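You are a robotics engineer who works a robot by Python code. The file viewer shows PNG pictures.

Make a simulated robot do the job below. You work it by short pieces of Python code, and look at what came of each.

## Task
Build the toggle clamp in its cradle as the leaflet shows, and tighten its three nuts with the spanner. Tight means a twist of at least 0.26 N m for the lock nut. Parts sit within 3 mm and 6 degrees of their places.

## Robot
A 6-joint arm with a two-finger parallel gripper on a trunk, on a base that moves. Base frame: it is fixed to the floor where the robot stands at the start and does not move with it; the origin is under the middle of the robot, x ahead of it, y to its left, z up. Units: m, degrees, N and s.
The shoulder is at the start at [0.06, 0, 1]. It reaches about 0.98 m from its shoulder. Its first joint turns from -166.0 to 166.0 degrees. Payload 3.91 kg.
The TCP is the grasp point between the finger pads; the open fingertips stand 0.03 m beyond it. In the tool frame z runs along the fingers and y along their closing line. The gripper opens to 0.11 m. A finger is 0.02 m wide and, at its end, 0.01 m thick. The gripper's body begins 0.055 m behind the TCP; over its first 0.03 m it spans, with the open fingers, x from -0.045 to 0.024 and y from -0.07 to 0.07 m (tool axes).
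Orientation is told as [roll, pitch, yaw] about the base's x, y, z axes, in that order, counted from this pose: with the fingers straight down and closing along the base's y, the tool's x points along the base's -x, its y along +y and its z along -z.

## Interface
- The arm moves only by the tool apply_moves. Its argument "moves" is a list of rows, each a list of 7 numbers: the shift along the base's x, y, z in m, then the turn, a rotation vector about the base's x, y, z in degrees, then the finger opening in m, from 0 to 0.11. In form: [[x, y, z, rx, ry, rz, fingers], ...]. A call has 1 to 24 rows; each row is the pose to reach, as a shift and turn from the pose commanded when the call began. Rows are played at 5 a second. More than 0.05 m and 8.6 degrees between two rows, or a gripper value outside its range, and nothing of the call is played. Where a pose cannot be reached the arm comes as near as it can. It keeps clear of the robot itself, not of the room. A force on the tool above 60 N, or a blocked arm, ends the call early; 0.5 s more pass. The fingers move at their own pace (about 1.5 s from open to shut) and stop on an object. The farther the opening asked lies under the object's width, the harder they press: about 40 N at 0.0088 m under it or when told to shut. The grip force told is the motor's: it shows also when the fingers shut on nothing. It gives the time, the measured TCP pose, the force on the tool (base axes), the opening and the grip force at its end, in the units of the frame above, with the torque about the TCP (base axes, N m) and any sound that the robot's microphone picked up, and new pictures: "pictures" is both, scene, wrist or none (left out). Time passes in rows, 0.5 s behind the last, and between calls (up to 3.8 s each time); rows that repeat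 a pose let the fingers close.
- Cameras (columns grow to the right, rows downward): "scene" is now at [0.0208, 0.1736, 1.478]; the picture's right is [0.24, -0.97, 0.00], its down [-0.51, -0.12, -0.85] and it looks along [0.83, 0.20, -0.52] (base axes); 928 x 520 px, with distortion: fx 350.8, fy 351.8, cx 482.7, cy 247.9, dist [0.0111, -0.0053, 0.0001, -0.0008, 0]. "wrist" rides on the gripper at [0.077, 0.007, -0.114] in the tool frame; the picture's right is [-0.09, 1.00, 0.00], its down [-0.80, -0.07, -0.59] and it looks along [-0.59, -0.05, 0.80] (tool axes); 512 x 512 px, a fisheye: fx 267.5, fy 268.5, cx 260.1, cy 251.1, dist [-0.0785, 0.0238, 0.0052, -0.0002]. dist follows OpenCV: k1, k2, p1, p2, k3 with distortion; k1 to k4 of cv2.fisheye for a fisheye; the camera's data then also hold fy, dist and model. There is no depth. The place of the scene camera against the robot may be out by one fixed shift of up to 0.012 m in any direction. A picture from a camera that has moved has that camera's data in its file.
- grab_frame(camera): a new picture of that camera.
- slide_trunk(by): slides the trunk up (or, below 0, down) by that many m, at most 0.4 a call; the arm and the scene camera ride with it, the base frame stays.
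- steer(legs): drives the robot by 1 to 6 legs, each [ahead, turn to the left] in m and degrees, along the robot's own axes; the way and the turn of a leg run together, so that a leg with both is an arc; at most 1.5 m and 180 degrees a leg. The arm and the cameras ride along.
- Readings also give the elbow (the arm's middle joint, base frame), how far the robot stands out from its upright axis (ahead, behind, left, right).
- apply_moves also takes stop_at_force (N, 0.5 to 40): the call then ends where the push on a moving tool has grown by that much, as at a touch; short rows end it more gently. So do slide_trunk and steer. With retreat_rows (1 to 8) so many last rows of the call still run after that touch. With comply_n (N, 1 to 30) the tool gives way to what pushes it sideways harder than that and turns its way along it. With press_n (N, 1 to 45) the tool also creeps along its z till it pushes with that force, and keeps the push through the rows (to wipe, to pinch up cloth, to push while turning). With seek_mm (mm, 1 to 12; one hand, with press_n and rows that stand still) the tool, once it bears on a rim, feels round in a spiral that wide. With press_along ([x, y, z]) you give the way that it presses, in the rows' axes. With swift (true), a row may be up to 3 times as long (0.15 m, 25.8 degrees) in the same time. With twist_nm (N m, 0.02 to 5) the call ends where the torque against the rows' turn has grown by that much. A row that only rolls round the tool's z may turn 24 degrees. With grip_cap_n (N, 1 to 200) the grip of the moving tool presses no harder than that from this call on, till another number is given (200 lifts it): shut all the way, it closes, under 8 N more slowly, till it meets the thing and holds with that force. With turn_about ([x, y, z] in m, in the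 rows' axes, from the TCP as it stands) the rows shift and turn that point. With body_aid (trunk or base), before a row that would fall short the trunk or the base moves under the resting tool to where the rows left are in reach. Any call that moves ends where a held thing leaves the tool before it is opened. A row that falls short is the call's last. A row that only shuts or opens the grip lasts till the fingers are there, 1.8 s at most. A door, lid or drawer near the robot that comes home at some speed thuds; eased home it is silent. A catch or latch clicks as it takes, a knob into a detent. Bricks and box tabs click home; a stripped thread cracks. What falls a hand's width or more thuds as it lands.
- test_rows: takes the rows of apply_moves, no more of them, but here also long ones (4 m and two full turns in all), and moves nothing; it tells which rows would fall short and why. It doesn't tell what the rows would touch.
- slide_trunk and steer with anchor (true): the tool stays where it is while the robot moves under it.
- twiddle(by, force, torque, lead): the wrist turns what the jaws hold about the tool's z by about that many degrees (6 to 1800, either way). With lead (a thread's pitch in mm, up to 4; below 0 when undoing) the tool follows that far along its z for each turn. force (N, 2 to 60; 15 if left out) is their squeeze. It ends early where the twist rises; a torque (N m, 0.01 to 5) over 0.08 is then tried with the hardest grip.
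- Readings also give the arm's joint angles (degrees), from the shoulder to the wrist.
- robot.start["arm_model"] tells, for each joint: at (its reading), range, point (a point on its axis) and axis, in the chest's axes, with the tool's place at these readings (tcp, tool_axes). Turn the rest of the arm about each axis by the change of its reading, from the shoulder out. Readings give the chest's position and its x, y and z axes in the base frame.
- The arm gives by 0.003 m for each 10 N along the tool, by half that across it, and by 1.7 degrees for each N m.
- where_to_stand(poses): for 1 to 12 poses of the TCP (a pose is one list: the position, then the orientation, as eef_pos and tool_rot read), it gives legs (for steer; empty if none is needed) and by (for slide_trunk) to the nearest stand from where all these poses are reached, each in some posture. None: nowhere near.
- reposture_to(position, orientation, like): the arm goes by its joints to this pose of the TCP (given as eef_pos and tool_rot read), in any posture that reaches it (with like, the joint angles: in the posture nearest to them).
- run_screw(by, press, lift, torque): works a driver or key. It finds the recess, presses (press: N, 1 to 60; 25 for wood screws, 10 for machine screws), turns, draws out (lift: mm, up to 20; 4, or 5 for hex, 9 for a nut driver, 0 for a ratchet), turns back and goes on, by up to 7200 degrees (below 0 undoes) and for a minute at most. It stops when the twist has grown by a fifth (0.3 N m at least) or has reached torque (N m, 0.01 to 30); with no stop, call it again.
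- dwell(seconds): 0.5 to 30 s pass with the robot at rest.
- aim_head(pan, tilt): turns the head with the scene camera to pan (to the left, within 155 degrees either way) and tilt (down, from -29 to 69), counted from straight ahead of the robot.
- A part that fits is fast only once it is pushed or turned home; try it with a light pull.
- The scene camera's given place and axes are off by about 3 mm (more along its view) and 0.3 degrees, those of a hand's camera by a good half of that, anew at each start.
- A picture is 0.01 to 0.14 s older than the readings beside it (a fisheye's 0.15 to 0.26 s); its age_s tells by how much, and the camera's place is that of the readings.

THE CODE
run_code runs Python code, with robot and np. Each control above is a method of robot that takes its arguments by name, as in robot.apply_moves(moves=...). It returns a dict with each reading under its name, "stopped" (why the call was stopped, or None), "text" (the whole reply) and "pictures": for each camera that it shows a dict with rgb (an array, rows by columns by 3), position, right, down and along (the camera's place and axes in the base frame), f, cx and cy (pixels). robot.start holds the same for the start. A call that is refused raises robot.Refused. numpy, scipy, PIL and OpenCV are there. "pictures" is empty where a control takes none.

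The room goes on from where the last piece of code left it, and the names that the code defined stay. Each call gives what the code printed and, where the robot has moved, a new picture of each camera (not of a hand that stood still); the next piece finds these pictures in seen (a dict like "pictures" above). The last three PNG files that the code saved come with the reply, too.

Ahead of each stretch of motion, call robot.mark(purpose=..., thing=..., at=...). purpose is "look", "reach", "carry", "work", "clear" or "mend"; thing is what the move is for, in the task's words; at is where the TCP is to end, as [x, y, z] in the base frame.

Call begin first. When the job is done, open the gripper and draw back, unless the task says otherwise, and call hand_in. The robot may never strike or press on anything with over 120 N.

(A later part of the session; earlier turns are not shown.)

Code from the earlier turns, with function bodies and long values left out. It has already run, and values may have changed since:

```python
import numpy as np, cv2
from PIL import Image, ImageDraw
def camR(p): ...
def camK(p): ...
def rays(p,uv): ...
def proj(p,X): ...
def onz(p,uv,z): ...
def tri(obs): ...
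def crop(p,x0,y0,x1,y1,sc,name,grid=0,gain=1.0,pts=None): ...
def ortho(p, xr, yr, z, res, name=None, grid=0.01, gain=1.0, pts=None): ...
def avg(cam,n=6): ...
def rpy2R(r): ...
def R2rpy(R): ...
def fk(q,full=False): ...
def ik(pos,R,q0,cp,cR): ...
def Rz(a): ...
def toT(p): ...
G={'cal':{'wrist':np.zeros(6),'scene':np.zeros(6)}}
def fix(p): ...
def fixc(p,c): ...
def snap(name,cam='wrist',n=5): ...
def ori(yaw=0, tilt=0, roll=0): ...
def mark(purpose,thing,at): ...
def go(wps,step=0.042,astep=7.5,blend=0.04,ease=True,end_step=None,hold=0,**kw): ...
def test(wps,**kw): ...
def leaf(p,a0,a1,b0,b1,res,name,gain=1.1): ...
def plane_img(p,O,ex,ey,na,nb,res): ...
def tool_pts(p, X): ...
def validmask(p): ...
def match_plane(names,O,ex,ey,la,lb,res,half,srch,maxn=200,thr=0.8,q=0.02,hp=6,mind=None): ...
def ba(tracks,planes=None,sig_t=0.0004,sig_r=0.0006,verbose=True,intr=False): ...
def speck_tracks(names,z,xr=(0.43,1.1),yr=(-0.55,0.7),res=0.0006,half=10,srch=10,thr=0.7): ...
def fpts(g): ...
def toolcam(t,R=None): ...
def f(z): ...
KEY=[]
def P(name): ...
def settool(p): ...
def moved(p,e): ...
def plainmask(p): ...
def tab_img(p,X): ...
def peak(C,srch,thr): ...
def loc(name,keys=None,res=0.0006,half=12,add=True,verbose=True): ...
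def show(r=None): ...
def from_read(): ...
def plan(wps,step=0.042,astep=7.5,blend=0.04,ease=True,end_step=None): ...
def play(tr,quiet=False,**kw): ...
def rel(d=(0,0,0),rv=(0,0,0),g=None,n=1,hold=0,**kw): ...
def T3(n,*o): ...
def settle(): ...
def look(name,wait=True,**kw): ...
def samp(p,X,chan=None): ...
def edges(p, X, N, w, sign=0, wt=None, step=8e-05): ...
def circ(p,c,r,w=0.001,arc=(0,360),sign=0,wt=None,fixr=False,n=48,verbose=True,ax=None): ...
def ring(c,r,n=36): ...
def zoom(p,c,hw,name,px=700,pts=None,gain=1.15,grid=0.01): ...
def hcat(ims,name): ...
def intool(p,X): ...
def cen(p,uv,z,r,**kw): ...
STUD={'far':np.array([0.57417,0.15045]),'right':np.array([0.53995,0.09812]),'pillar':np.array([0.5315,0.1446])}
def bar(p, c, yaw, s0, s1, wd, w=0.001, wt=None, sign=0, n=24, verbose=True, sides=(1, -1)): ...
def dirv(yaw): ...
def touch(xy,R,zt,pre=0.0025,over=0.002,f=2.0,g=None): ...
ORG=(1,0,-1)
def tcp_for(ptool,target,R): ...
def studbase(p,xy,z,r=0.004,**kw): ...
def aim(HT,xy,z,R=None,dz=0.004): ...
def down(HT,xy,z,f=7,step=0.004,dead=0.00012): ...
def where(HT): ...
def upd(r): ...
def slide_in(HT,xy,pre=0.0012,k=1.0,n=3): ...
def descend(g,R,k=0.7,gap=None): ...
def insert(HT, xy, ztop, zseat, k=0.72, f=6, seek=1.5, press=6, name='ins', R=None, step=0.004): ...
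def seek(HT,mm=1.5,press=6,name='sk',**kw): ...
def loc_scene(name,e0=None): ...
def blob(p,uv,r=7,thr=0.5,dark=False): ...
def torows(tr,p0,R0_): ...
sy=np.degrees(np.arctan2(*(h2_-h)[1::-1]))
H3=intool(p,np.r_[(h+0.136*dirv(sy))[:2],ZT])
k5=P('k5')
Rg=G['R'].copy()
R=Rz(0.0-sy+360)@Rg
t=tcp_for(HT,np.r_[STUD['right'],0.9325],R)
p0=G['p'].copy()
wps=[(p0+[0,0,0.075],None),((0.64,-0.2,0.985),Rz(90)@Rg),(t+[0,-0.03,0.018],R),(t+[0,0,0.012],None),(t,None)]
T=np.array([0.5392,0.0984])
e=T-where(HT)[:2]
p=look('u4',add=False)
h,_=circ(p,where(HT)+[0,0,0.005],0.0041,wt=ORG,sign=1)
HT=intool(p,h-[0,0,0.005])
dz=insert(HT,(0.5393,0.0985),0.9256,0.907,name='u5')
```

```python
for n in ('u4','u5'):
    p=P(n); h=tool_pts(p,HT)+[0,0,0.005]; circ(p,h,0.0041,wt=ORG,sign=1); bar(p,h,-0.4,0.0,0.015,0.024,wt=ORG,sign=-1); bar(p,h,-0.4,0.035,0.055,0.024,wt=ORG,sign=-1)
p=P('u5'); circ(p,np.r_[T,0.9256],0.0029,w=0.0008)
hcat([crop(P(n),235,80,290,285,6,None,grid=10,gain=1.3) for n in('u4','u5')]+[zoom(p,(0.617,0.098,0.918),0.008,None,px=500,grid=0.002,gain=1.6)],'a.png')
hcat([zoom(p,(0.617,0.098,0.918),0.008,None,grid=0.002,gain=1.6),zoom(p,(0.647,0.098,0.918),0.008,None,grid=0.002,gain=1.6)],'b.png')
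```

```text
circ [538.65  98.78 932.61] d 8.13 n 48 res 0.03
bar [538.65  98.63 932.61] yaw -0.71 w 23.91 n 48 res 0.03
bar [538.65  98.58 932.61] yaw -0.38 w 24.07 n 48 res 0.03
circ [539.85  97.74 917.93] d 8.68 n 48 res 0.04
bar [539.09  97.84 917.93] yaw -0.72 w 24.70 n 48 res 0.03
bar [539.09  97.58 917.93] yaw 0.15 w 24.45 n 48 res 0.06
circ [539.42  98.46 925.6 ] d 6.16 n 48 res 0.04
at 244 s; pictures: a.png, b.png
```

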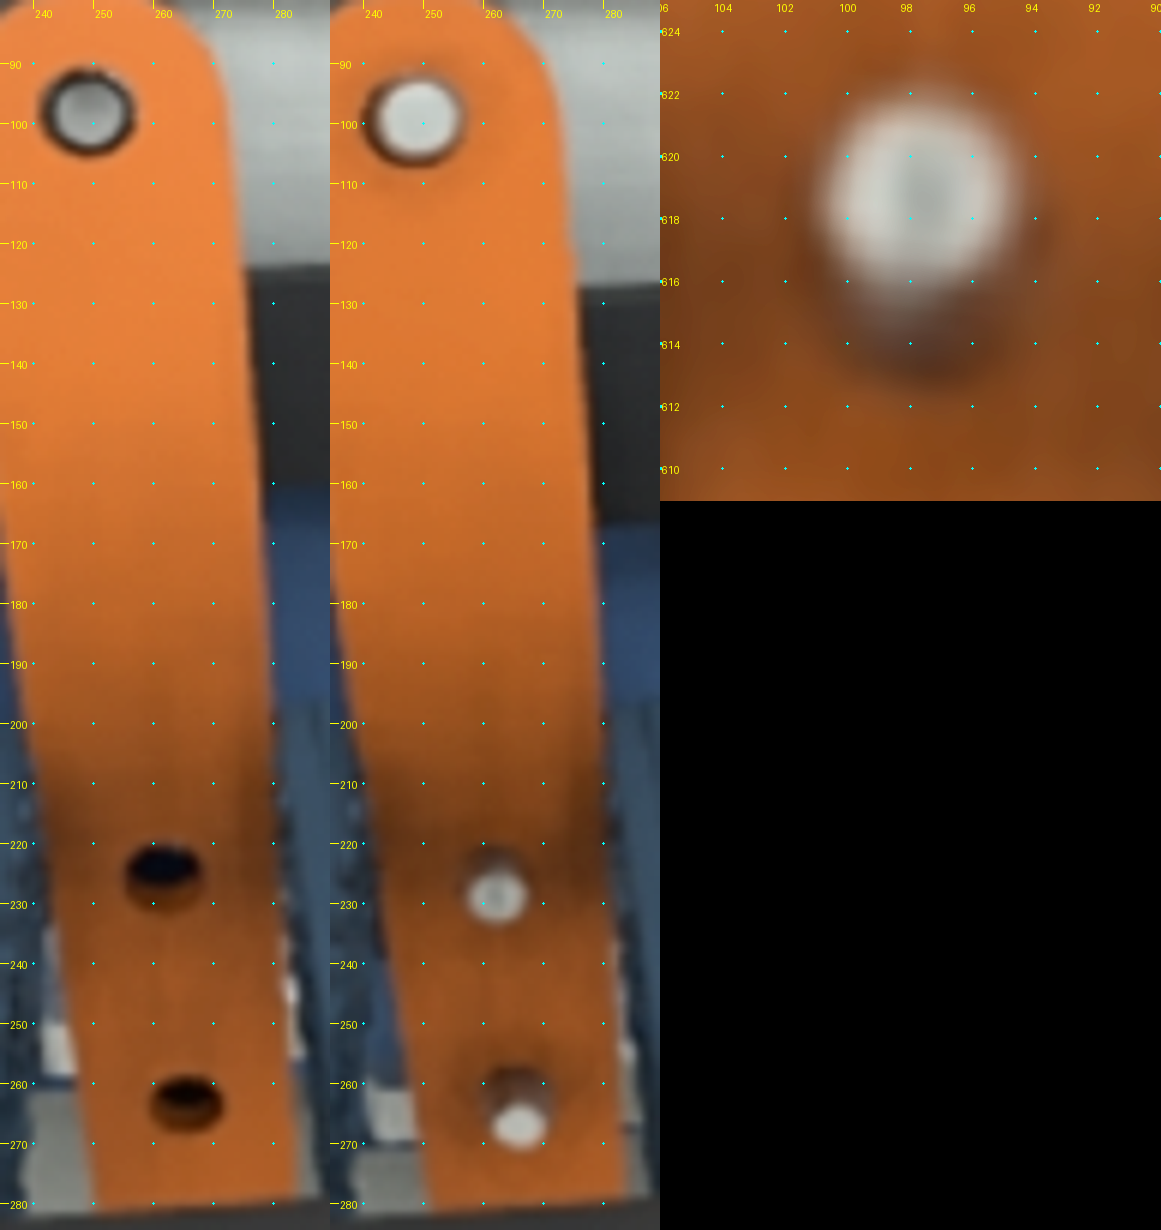

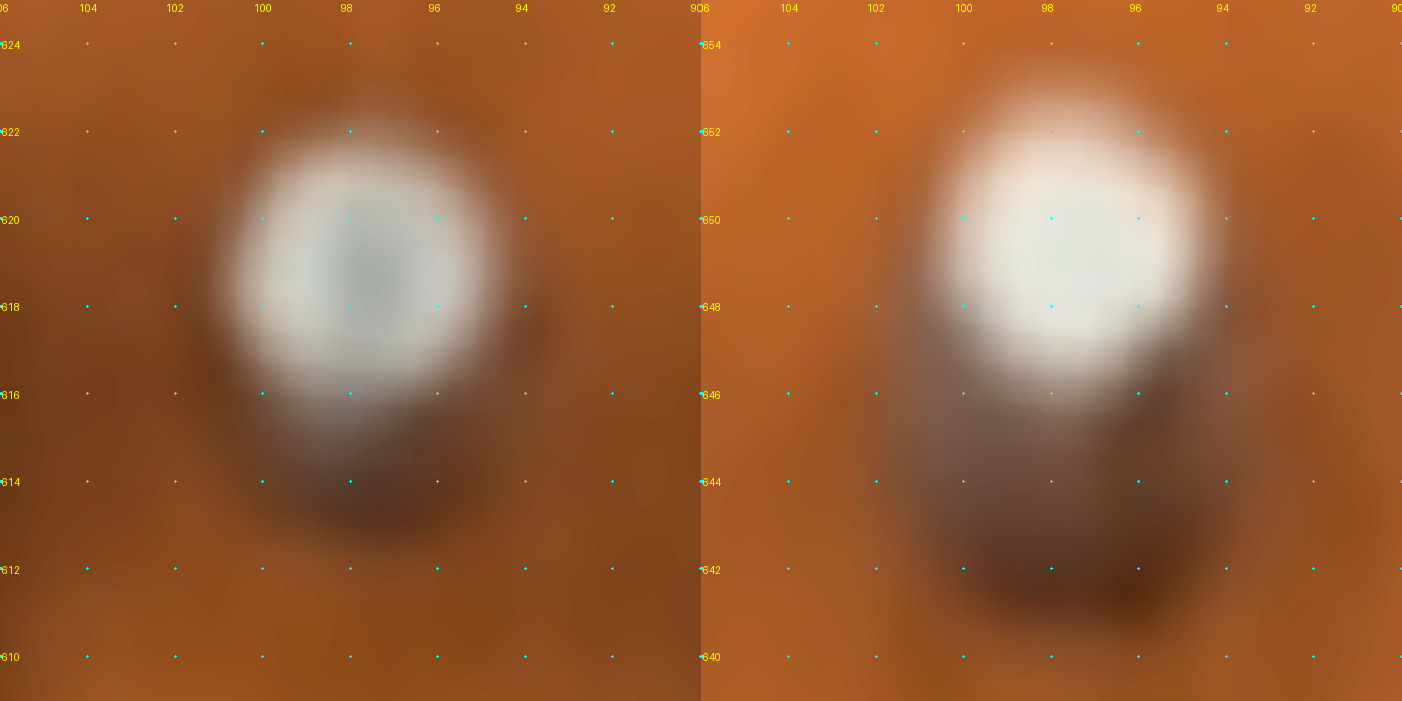

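```python
mark("mend","the upper handle strap",[0.609,0.098,0.9387])
def strap_state(p):
    # height of the near end from the strap's apparent width
    z=0.922
    for i in range(3):
        h,_=circ(p,(0.5395,0.0982,z),0.0042,wt=ORG,sign=1,verbose=False); c,y,w=bar(p,h,-0.4,0.0,0.012,0.024,wt=ORG,sign=-1,verbose=False)
        z=p['position'][2]-(p['position'][2]-z)*0.02395/w
    print('near end top',np.round(c*1e3,2),np.round(h*1e3,2),'w %.2f'%(w*1e3)); circ(p,np.r_[T,0.9256],0.0029,w=0.0008)
strap_state(P('u5'))
rel(d=(-0.0001,0.0005,0.0002),hold=1)
p=look('u6',add=False); strap_state(p)
zoom(p,(0.5394,0.0984,0.9225),0.008,'a.png',grid=0.002)
```

```text
near end top [539.61  98.05 922.23] [539.61  97.94 922.23] w 23.95
circ [539.42  98.46 925.6 ] d 6.16 n 48 res 0.04
t=244.8 p=[609.1  98.1 944.8] read=[611.4  99.2 942.2] rpy=[-0.1  0.1 -0.4] F=[-0.2  0.4 -0.3] M=[ 0.02 -0.02  0.02] gap=0.0230 gf=40.6 q=[-16   7 130   0  43  16] zc=0.9997  
t=245.3 p=[609.1  98.1 944.8] read=[611.4  99.2 942.2] rpy=[-0.1  0.1 -0.4] F=[-0.4  0.4 -1.3]m M=[-0.02 -0.    0.03] gap=0.0230 gf=40.0 q=[-16   7 130   0  43  16] zc=0.9997  
loc u6 in 775 {'cr1': 280, 'h3': 415, 'l3': 146, 'w3': 12, 's5': 8} med 0.36mm d [ 0.23 -0.59 -1.32] [ 0.07 -0.08 -0.15] tcp [609.27  97.51 944.62] [ 0.04  0.05 -0.4 ]
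   pic-est [ 0.13 -0.57 -0.14] [ 0.01 -0.    0.01] pic-read [-2.12 -1.74  2.42]
near end top [539.66  97.98 922.37] [539.66  97.87 922.37] w 23.95
circ [539.44  98.39 925.6 ] d 6.14 n 48 res 0.03
at 245 s; pictures: scene, wrist, a.png
```

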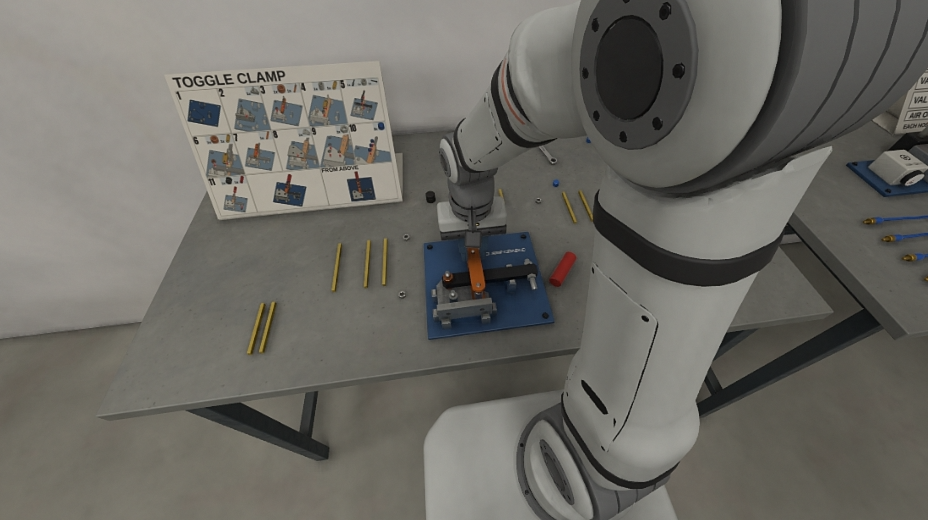

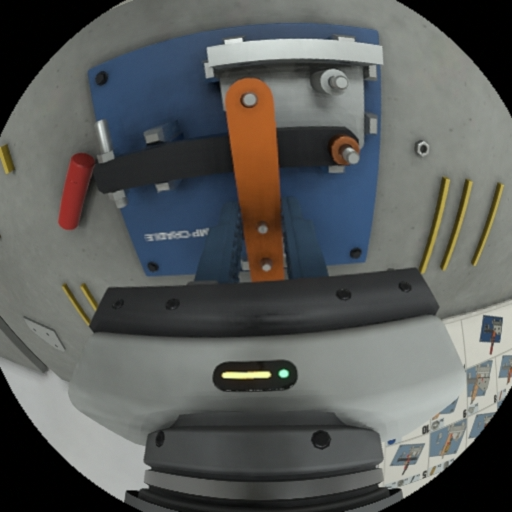

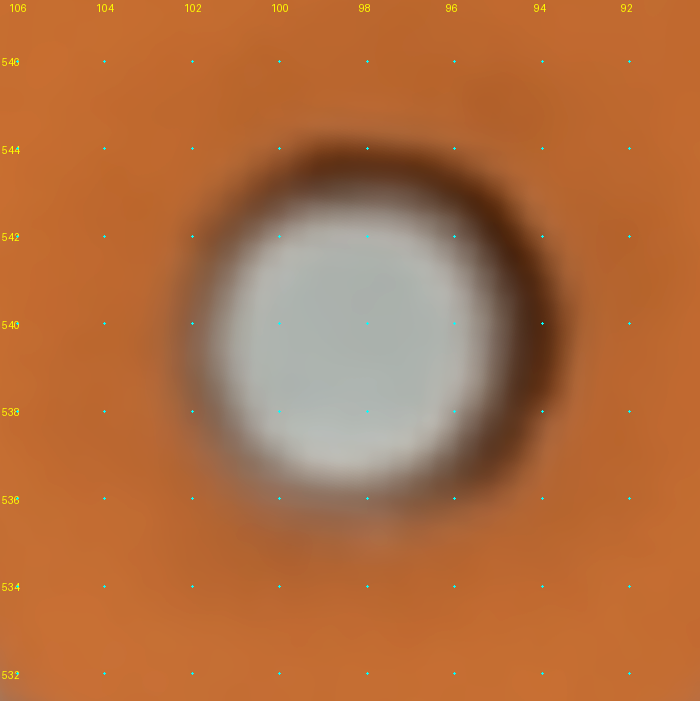

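```python
rel(d=(-0.0002,0.0004,-0.0008),n=2,hold=2)
p=look('u7',add=False); strap_state(p)
zoom(p,(0.5394,0.0984,0.9225),0.008,'a.png',grid=0.002)
```

```text
t=246.2 p=[609.1  97.9 943.8] read=[611.   99.4 941.7] rpy=[-0.1 -0.1 -0.4] F=[ 1.9  0.  -0.9]m M=[-0.02 -0.11 -0.01] gap=0.0230 gf=40.3 q=[-16   7 130   0  43  16] zc=0.9997  
t=246.7 p=[609.1  97.9 943.8] read=[611.   99.4 941.7] rpy=[-0.1 -0.1 -0.4] F=[ 2.   0.2 -0.7]m M=[ 0.01 -0.11  0.  ] gap=0.0230 gf=40.2 q=[-16   7 130   0  43  16] zc=0.9997  
loc u7 in 779 {'cr1': 284, 'h3': 417, 'l3': 137, 'w3': 16, 's5': 9} med 0.33mm d [-0.86 -0.94 -1.13] [ 0.06 -0.   -0.2 ] tcp [608.86  97.72 944.19] [ 0.02 -0.15 -0.43]
   pic-est [-0.21 -0.19  0.36] [-0.02 -0.2  -0.03] pic-read [-2.15 -1.64  2.49]
near end top [539.18  98.23 921.6 ] [539.18  98.11 921.6 ] w 23.95
circ [539.4   98.48 925.6 ] d 6.02 n 48 res 0.05
at 247 s; pictures: scene, wrist, a.png
```

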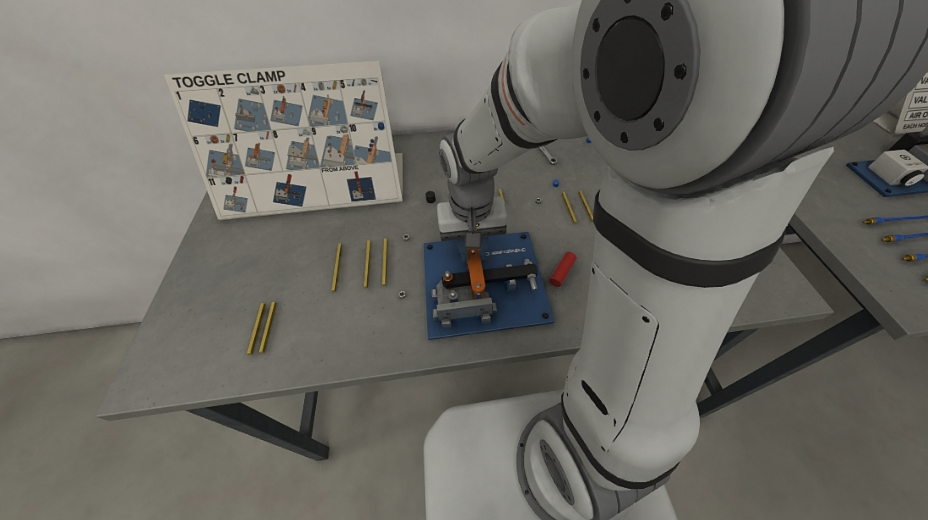

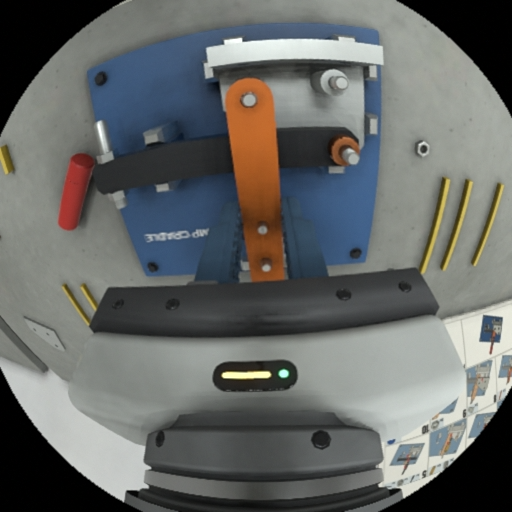

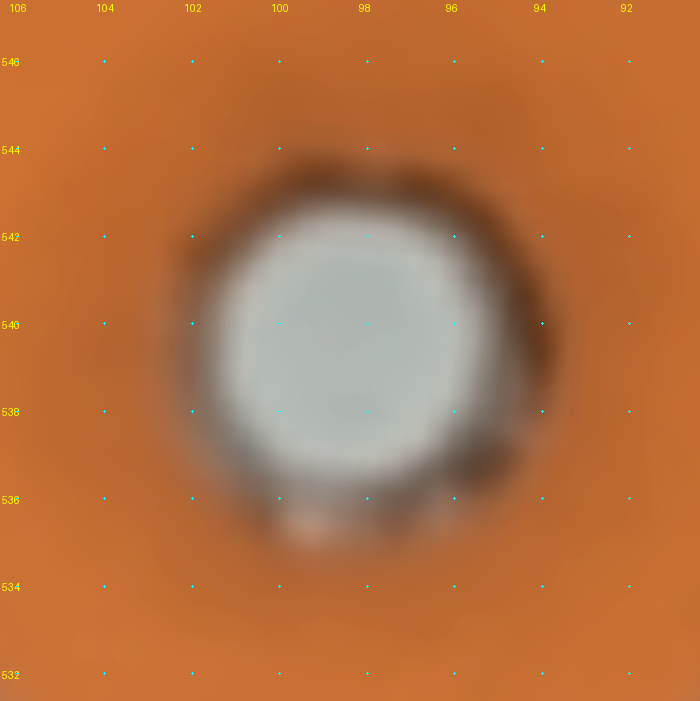

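```python
import glob
import inspect,types
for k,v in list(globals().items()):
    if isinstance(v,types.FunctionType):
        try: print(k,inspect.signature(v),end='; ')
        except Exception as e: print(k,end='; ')
print()
print(sorted(glob.glob('*.png'))[:400])
print(KEY)
show()
```

```text
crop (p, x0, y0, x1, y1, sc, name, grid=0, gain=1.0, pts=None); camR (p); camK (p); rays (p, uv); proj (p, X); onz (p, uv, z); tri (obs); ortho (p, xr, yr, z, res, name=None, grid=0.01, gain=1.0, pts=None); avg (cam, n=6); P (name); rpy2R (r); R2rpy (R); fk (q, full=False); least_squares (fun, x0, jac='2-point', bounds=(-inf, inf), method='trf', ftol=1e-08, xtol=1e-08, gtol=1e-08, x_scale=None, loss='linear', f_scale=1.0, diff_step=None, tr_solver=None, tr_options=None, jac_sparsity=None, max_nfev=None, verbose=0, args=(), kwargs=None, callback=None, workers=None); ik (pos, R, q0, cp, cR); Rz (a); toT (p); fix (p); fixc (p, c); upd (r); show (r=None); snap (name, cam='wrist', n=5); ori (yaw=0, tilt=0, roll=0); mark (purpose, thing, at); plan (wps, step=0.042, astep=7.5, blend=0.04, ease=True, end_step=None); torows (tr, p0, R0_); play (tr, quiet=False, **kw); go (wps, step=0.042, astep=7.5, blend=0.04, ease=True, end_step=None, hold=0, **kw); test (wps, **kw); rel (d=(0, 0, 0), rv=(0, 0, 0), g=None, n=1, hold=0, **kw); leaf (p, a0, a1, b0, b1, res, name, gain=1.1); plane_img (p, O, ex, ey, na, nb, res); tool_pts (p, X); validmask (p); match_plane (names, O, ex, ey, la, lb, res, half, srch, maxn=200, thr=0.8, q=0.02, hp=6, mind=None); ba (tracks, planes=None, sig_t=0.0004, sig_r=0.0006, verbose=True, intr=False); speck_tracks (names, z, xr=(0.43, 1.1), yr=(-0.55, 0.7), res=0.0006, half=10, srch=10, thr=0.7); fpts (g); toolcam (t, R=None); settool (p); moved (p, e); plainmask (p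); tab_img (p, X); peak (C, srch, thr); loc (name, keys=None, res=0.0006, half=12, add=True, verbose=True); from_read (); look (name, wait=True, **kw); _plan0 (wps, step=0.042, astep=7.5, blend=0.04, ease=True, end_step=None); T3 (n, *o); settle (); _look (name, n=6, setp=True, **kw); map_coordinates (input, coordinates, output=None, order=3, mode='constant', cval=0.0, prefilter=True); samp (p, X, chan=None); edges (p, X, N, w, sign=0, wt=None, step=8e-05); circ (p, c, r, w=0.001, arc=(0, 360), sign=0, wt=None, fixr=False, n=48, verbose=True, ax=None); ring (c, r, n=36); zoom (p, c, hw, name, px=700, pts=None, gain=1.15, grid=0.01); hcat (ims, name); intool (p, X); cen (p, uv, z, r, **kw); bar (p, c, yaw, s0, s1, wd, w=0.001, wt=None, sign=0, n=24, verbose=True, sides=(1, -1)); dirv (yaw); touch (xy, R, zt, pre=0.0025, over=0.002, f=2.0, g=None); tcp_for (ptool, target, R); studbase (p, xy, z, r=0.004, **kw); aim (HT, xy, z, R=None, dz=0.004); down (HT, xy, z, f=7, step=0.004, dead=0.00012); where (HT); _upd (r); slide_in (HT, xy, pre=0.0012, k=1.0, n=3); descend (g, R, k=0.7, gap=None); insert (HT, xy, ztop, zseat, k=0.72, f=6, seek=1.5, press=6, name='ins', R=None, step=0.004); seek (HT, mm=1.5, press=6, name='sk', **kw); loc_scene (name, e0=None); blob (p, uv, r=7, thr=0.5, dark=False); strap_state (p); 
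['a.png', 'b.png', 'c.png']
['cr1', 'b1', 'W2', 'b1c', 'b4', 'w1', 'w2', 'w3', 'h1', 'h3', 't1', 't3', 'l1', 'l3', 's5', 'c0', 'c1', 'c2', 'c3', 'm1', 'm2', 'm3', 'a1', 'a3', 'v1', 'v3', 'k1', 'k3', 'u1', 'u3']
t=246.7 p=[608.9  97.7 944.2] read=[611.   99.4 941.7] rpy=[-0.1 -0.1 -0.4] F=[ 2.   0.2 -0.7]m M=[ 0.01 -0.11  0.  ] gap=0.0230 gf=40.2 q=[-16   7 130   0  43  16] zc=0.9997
at 247 s; pictures: none, as the robot has not moved
```

```python
mark('carry','upper handle strap',(G['p'][0],G['p'][1],0.9375))
rel(d=(0,0,-0.008),n=5,stop_at_force=10)
p=look('u9',add=False)
crop(p,60,40,460,440,2.2,'a.png',gain=1.15)
z=0.912
h,_=circ(p,(0.5395,0.0982,z),0.0042,wt=ORG,sign=1); 
c,y,w=bar(p,h,-0.4,0.0,0.012,0.024,wt=ORG,sign=-1)
print('z',p['position'][2]-(p['position'][2]-z)*0.02395/w)
```

```text
t=248.0 p=[608.9  97.7 936.2] read=[610.4  99.5 934.9] rpy=[-0.1 -0.6 -0.5] F=[ 1.8 -1.   4.5] M=[-0.02 -0.3   0.01] gap=0.0233 gf=39.9 q=[-16   7 131   0  41  17] zc=0.9998  
t=248.5 p=[608.9  97.7 936.2] read=[610.4  99.5 934.9] rpy=[-0.1 -0.5 -0.5] F=[1.7 0.1 4.7]m M=[-0.01 -0.31  0.03] gap=0.0233 gf=40.1 q=[-16   7 131   0  41  17] zc=0.9998  
loc u9 in 682 {'cr1': 247, 'h3': 360, 'l3': 135, 'w3': 15, 's5': 8, 'b4': 1} med 0.35mm d [-2.15 -0.81 -0.25] [ 0.07 -0.   -0.17] tcp [608.36  97.84 938.54] [ 0.03 -0.51 -0.43]
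   pic-est [-0.51  0.11  2.35] [ 0.01 -0.36 -0.  ] pic-read [-2.08 -1.7   3.64]
circ [539.24  98.19 912.  ] d 9.34 n 48 res 0.10
bar [539.24  98.53 912.  ] yaw -1.43 w 23.90 n 48 res 0.05
z 0.9117301937452469
at 248 s; pictures: scene, wrist, a.png
```

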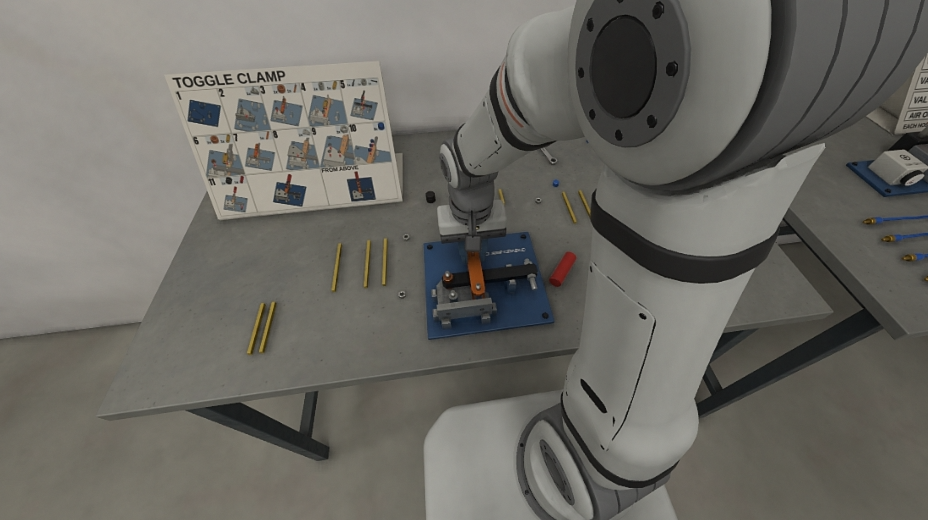

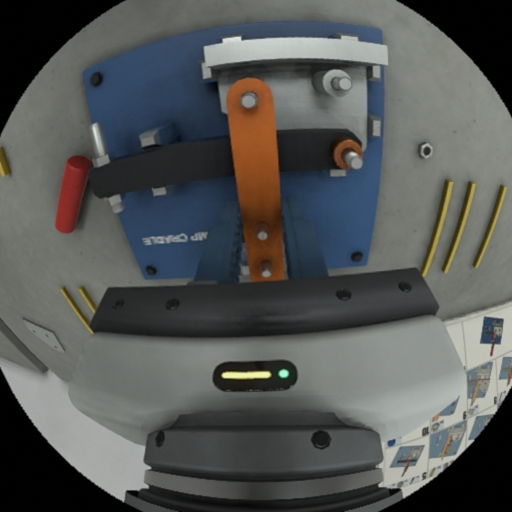

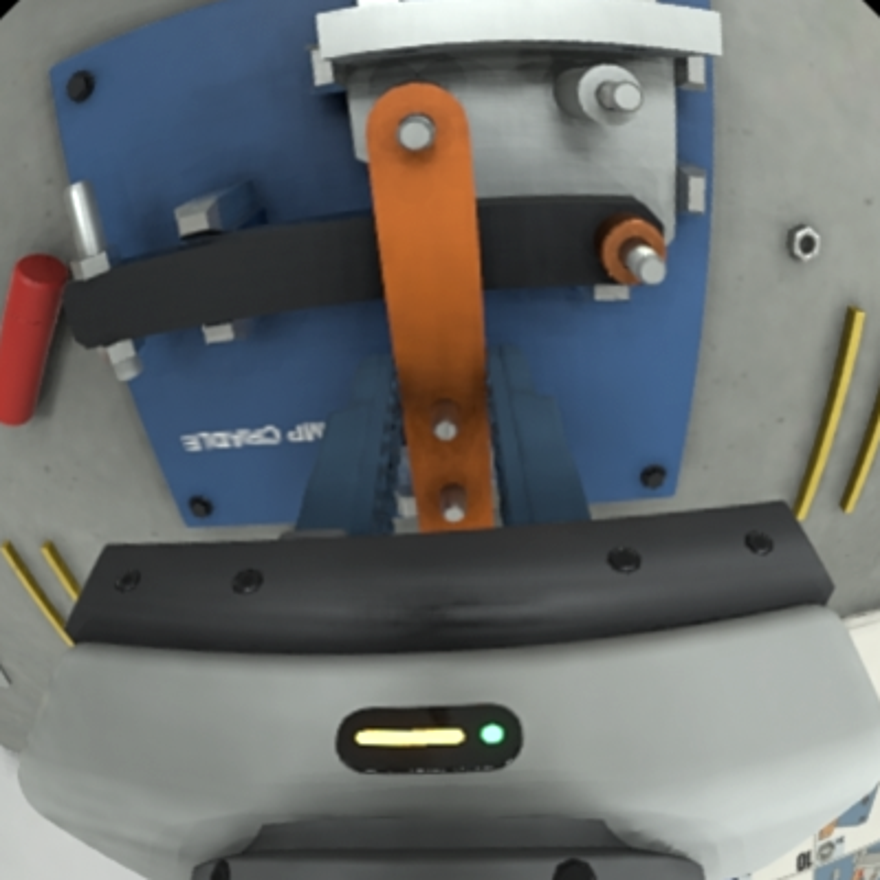

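```python
ims=[]
for n in ['w1','w2','u1']:
    p=P(n); print(n,np.round(p['tp']*1e3),np.round(R2rpy(p['tR'])))
    ims.append(zoom(p,(0.84,-0.38,0.856),0.09,None,px=600))
hcat(ims,'a.png')
Image.fromarray(P('lf1')['rgb']).resize((1024,1024),Image.BICUBIC).save('b.png')
Image.fromarray(P('lf2')['rgb']).resize((1024,1024),Image.BICUBIC).save('c.png')
```

```text
w1 [ 610. -323.  924.] [  0.   0. -90.]
w2 [ 605. -325.  883.] [  0.   0. -90.]
u1 [ 684. -501.  907.] [ -0.  -0. 180.]
at 248 s; pictures: a.png, b.png, c.png
```

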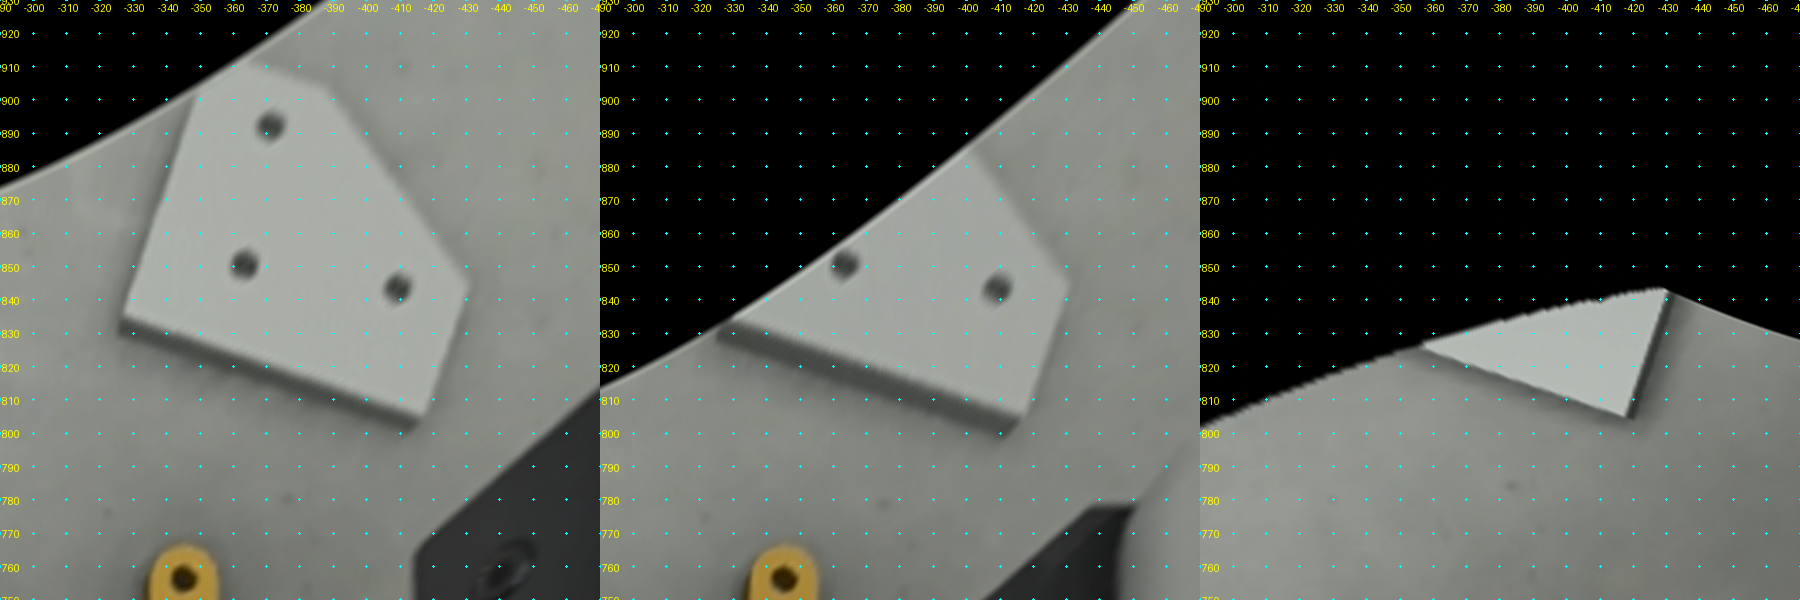

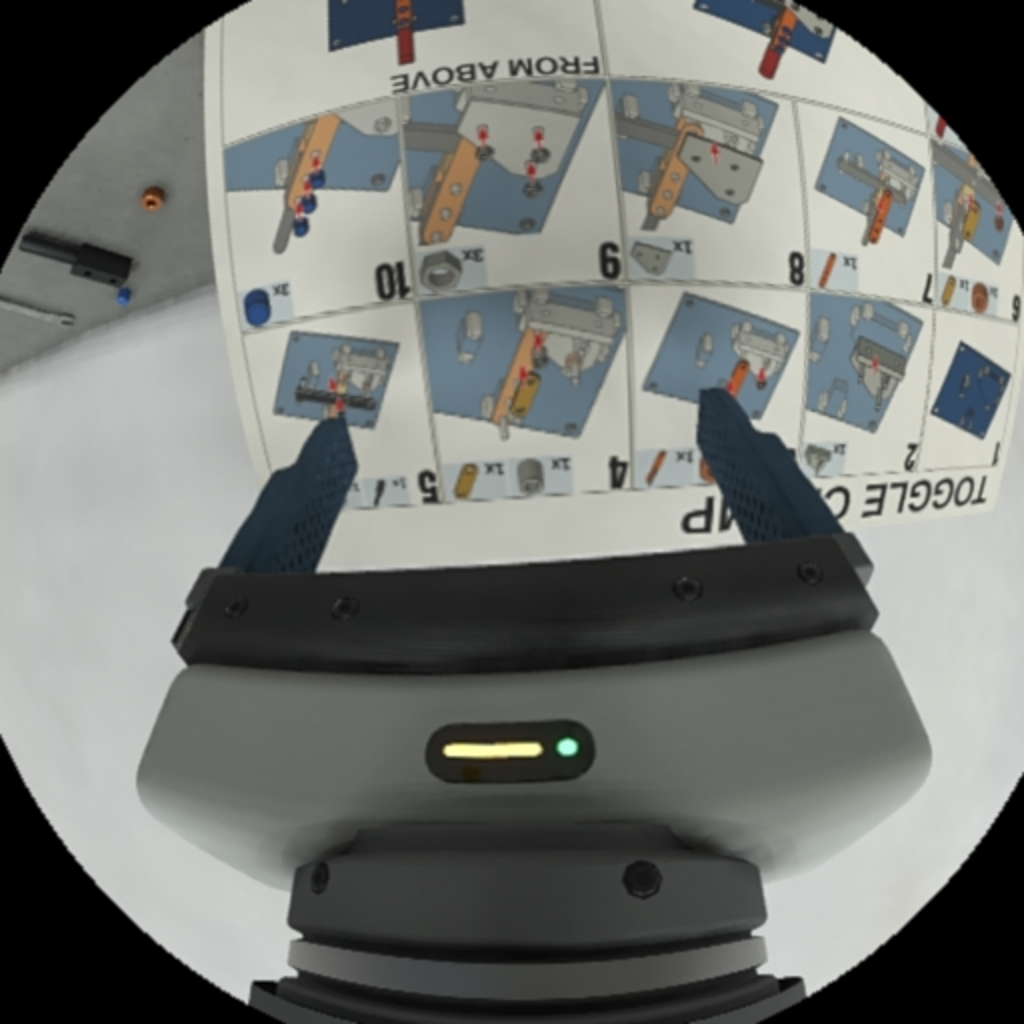

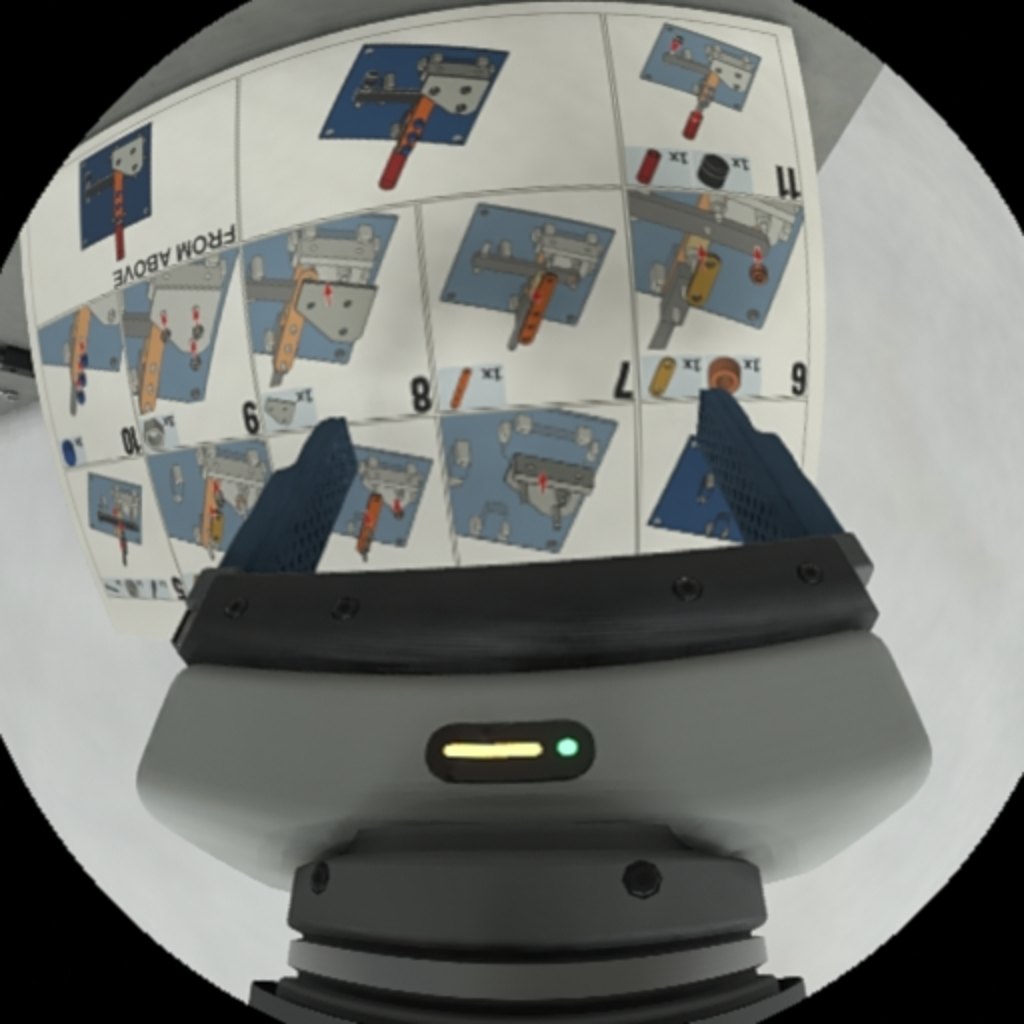

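```python
p=P('w1')
hs=[circ(p,c,0.0044,sign=1)[0] for c in [(0.8435,-0.4095,0.856),(0.8505,-0.3633,0.856),(0.892,-0.371,0.856)]]
ST=np.array([(0.5394,0.09845),(0.5315,0.14435),(0.5733,0.1501)])
def rigid(A,B):
    A=np.array(A)[:,:2];B=np.array(B)[:,:2]; a=A-A.mean(0); b=B-B.mean(0)
    th=np.arctan2((a[:,0]*b[:,1]-a[:,1]*b[:,0]).sum(),(a*b).sum()); R=Rz(np.degrees(th))[:2,:2]; t=B.mean(0)-R@A.mean(0)
    return np.degrees(th),R,t,(A@R.T+t-B)
yw,R2,t2,res=rigid(ST,hs); print(yw,res*1e3)
gp=R2@np.array([0.536,0.1262])+t2; print(gp)
mark('clear','upper handle strap',G['p']+[0,0,0.04])
rel(g=0.033,hold=1,quiet=True)
mark('reach','cover plate',np.r_[gp,0.883])
p0=G['p'].copy()
go([(p0+[0,0,0.045],None,0.033),((0.66,-0.02,1.0),ori(yw*0.3),0.11),(np.r_[gp,0.975]+[-0.02,0.04,0],ori(yw),0.11),(np.r_[gp,0.915],None,0.11)],blend=0.035)
p=look('p1')
zoom(p,np.r_[gp,0.856],0.07,'a.png',px=900)
```

```text
circ [ 843.57 -409.18  856.  ] d 7.73 n 48 res 0.05
circ [ 850.64 -363.31  856.  ] d 7.94 n 48 res 0.04
circ [ 892.16 -371.13  856.  ] d 7.83 n 48 res 0.02
-18.584507019090818 [[-0.0281 -0.0863]
 [ 0.0511  0.0656]
 [-0.023   0.0207]]
[ 0.8492 -0.3819]
t=253.6 p=[ 849.2 -381.9  915. ] read=[ 849.2 -379.7  908.1] rpy=[ -0.2   0.6 -18.2] F=[-1.1  0.4  0.3] M=[-0.   -0.01  0.  ] gap=0.1101 gf=0.1 q=[ 32  53  57   0  70 -14] zc=0.9998  
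t=254.1 p=[ 849.2 -381.9  915. ] read=[ 849.3 -379.6  908.3] rpy=[ -0.3   0.5 -18.2] F=[-0.2  0.1  0.3]m M=[0.03 0.02 0.01] gap=0.1101 gf=0.0 q=[ 32  53  57   0  70 -14] zc=0.9997  
loc p1 in 316 {'w1': 47, 'w2': 24, 's5': 94, 'u1': 114, 'l1': 63, 'h1': 46} med 0.46mm d [-1.22  1.58  0.48] [-0.16  0.04  0.02] tcp [ 847.12 -378.52  911.91] [ -0.36   0.48 -18.06]
   pic-est [-2.05  3.36 -3.09] [-0.19  0.56  0.53] pic-read [-2.2   1.11  3.61]
at 254 s; pictures: scene, wrist, a.png
```

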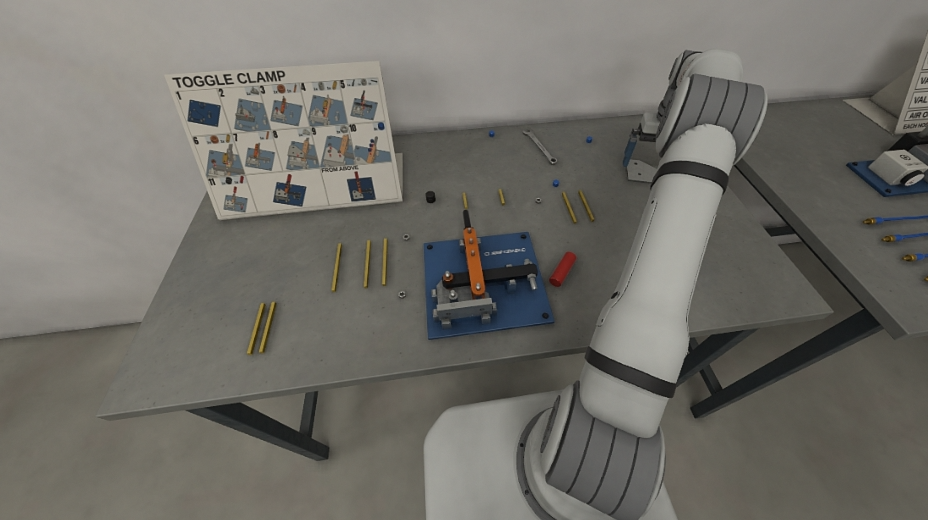

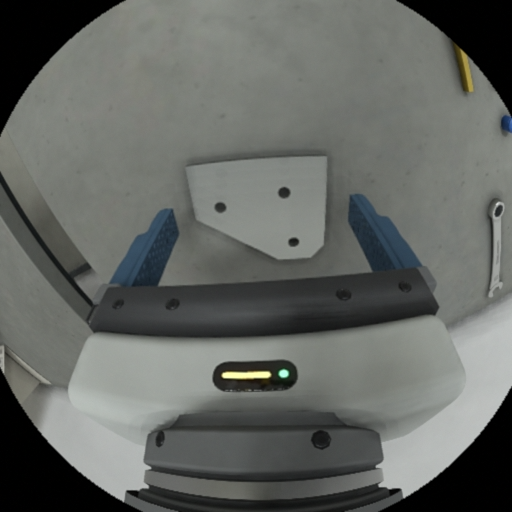

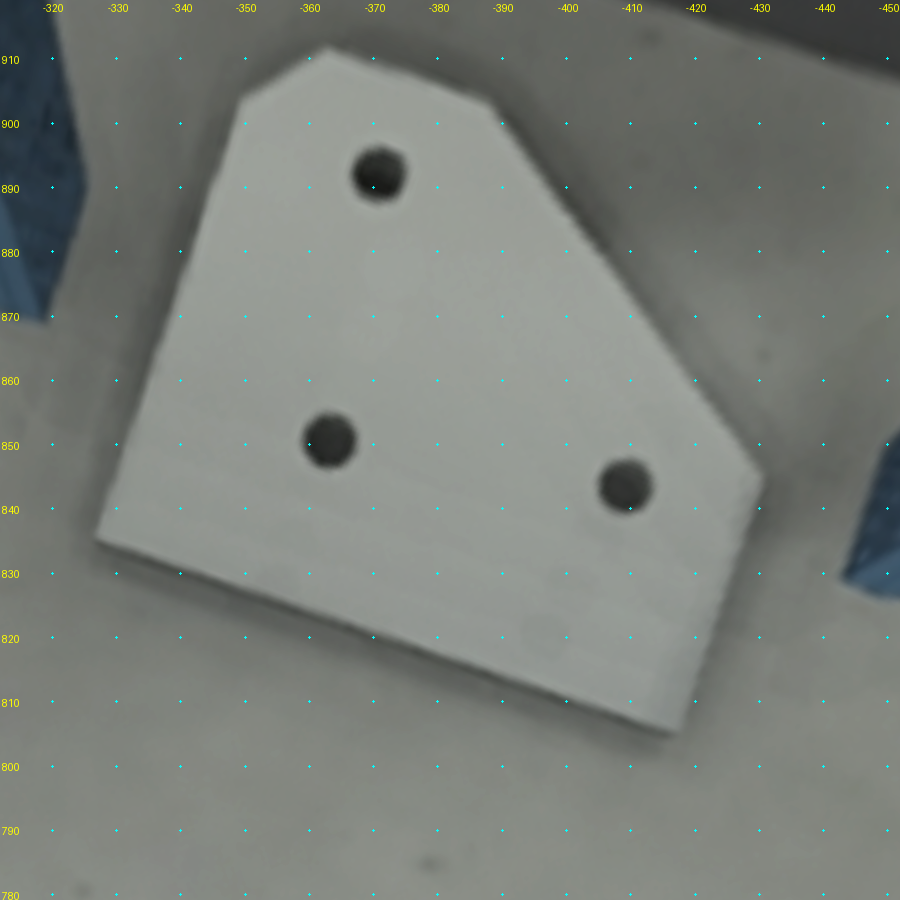

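```python
p=P('p1')
hs2=[circ(p,c,0.0042,sign=1)[0] for c in hs]
for a,b in zip(hs,hs2): T3('h',(P('w1'),proj(P('w1'),a)),(p,proj(p,b)))
yw,R2,t2,res=rigid(ST,hs2); print(yw,res*1e3)
c,y,w=bar(p,np.r_[R2@np.array([0.525,0.1262])+t2,0.856],yw,-0.015,0.018,0.096,w=0.0015,sign=-1)
gp=c[:2]+dirv(yw)[:2]*0.011; print(gp)
descend(np.r_[gp,0.8833],ori(yw),k=0.8)
p=look('p2',add=False)
```

```text
circ [ 843.61 -409.15  856.  ] d 8.23 n 48 res 0.05
circ [ 850.61 -363.1   856.  ] d 8.23 n 48 res 0.06
circ [ 892.16 -370.83  856.  ] d 8.22 n 48 res 0.05
h [ 843.6 -409.2  856. ] [[0.0, -0.0], [-0.0, -0.0]]
h [ 850.5 -363.1  856.2] [[0.0, -0.0], [-0.1, -0.0]]
h [ 891.9 -370.9  856.2] [[0.1, -0.1], [-0.2, -0.0]]
-18.40899342573951 [[ 0.0216  0.0088]
 [ 0.0269  0.0047]
 [-0.0484 -0.0134]]
bar [ 838.79 -378.09  856.  ] yaw -18.63 w 95.67 n 48 res 0.12
[ 0.8492 -0.3816]
t=255.4 p=[ 848.8 -381.   883.3] read=[ 853.1 -382.8  880.8] rpy=[  0.2   0.  -18.8] F=[-0.4  0.7  0.7] M=[-0.    0.05 -0.01] gap=0.1101 gf=0.1 q=[ 33  56  57   0  67 -14] zc=0.9997  
t=255.9 p=[ 848.8 -381.   883.3] read=[ 853.1 -382.9  881. ] rpy=[  0.2   0.  -18.8] F=[0.2 0.  0.1]m M=[ 0.04  0.02 -0.02] gap=0.1101 gf=0.0 q=[ 33  56  57   0  67 -14] zc=0.9997  
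loc p2 in 478 {'p1': 420, 'w1': 48, 'l1': 67, 's5': 7, 'h1': 8, 'w2': 6} med 0.27mm d [-1.59  1.43 -1.07] [-0.13  0.08  0.02] tcp [ 850.35 -381.48  884.35] [  0.24   0.05 -18.56]
   pic-est [ 1.54 -0.52  1.05] [ 0.24 -0.03 -0.15] pic-read [-2.78  1.42  3.35]
at 256 s; pictures: scene, wrist
```

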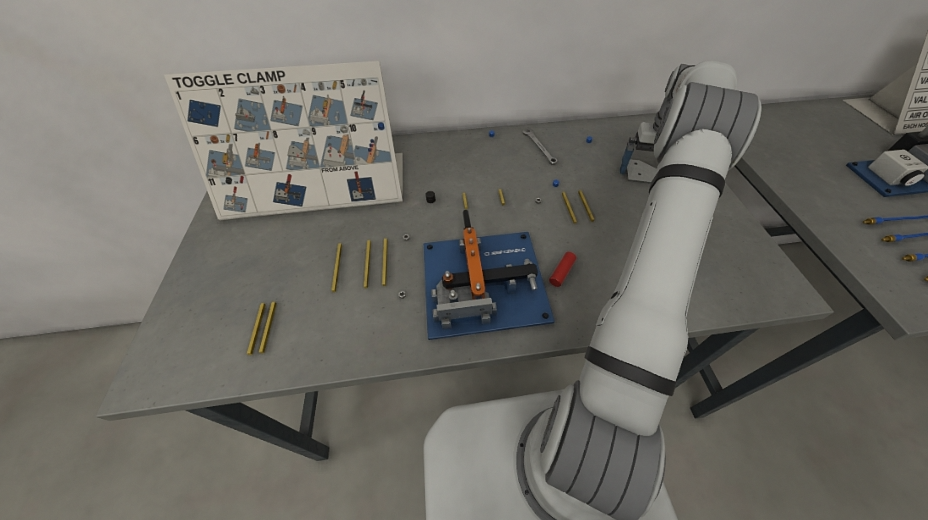

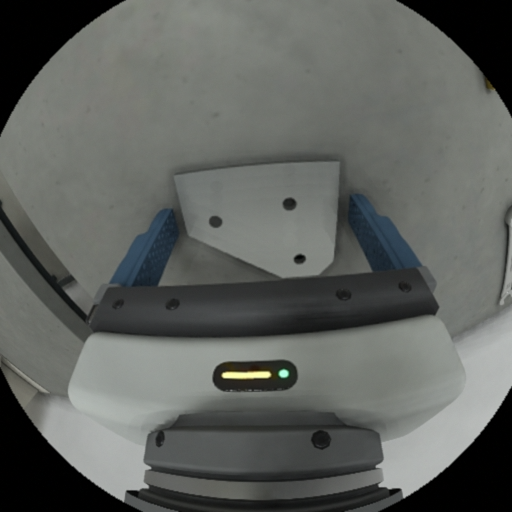

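```python
rel(d=(-0.0005,0,-0.0012),g=0.10,n=1,quiet=True)
rel(g=0.0)
p=look('p3',add=False)
hs3=[circ(p,c,0.0042,sign=1)[0] for c in hs2]
HP=np.array([intool(p,h-[0,0,0.005]) for h in hs3]); print(HP*1e3)
```

```text
t=257.7 p=[ 849.8 -381.5  883.2] read=[ 853.1 -382.4  880.1] rpy=[  0.1   0.  -18.8] F=[-0.2  0.3  0.5]m M=[-0.09  0.13 -0.01] gap=0.0955 gf=39.4 q=[ 33  56  58   0  67 -14] zc=0.9997  
t=258.2 p=[ 849.8 -381.5  883.2] read=[ 853.1 -382.4  880.1] rpy=[  0.1   0.  -18.8] F=[-0.3 -0.   1.1]m M=[-0.04  0.07  0.05] gap=0.0955 gf=39.5 q=[ 33  56  58   0  67 -14] zc=0.9998  
loc p3 in 487 {'p1': 403, 'w1': 47, 's5': 18, 'l1': 62, 'h1': 10, 'w2': 7} med 0.27mm d [-0.7   2.38 -0.13] [-0.11  0.12  0.09] tcp [ 849.75 -381.44  883.26] [  0.17   0.07 -18.54]
   pic-est [-0.09  0.04  0.11] [-0.06  0.05  0.02] pic-read [-3.33  0.92  3.16]
circ [ 843.78 -408.77  856.  ] d 8.37 n 48 res 0.06
circ [ 850.83 -362.72  856.  ] d 8.24 n 48 res 0.04
circ [ 892.43 -370.42  856.  ] d 8.08 n 48 res 0.06
[[ -3.0638 -27.9011  32.1737]
 [  4.8971  18.0013  32.3167]
 [-36.9947  23.9268  32.282 ]]
at 258 s; pictures: scene, wrist
```

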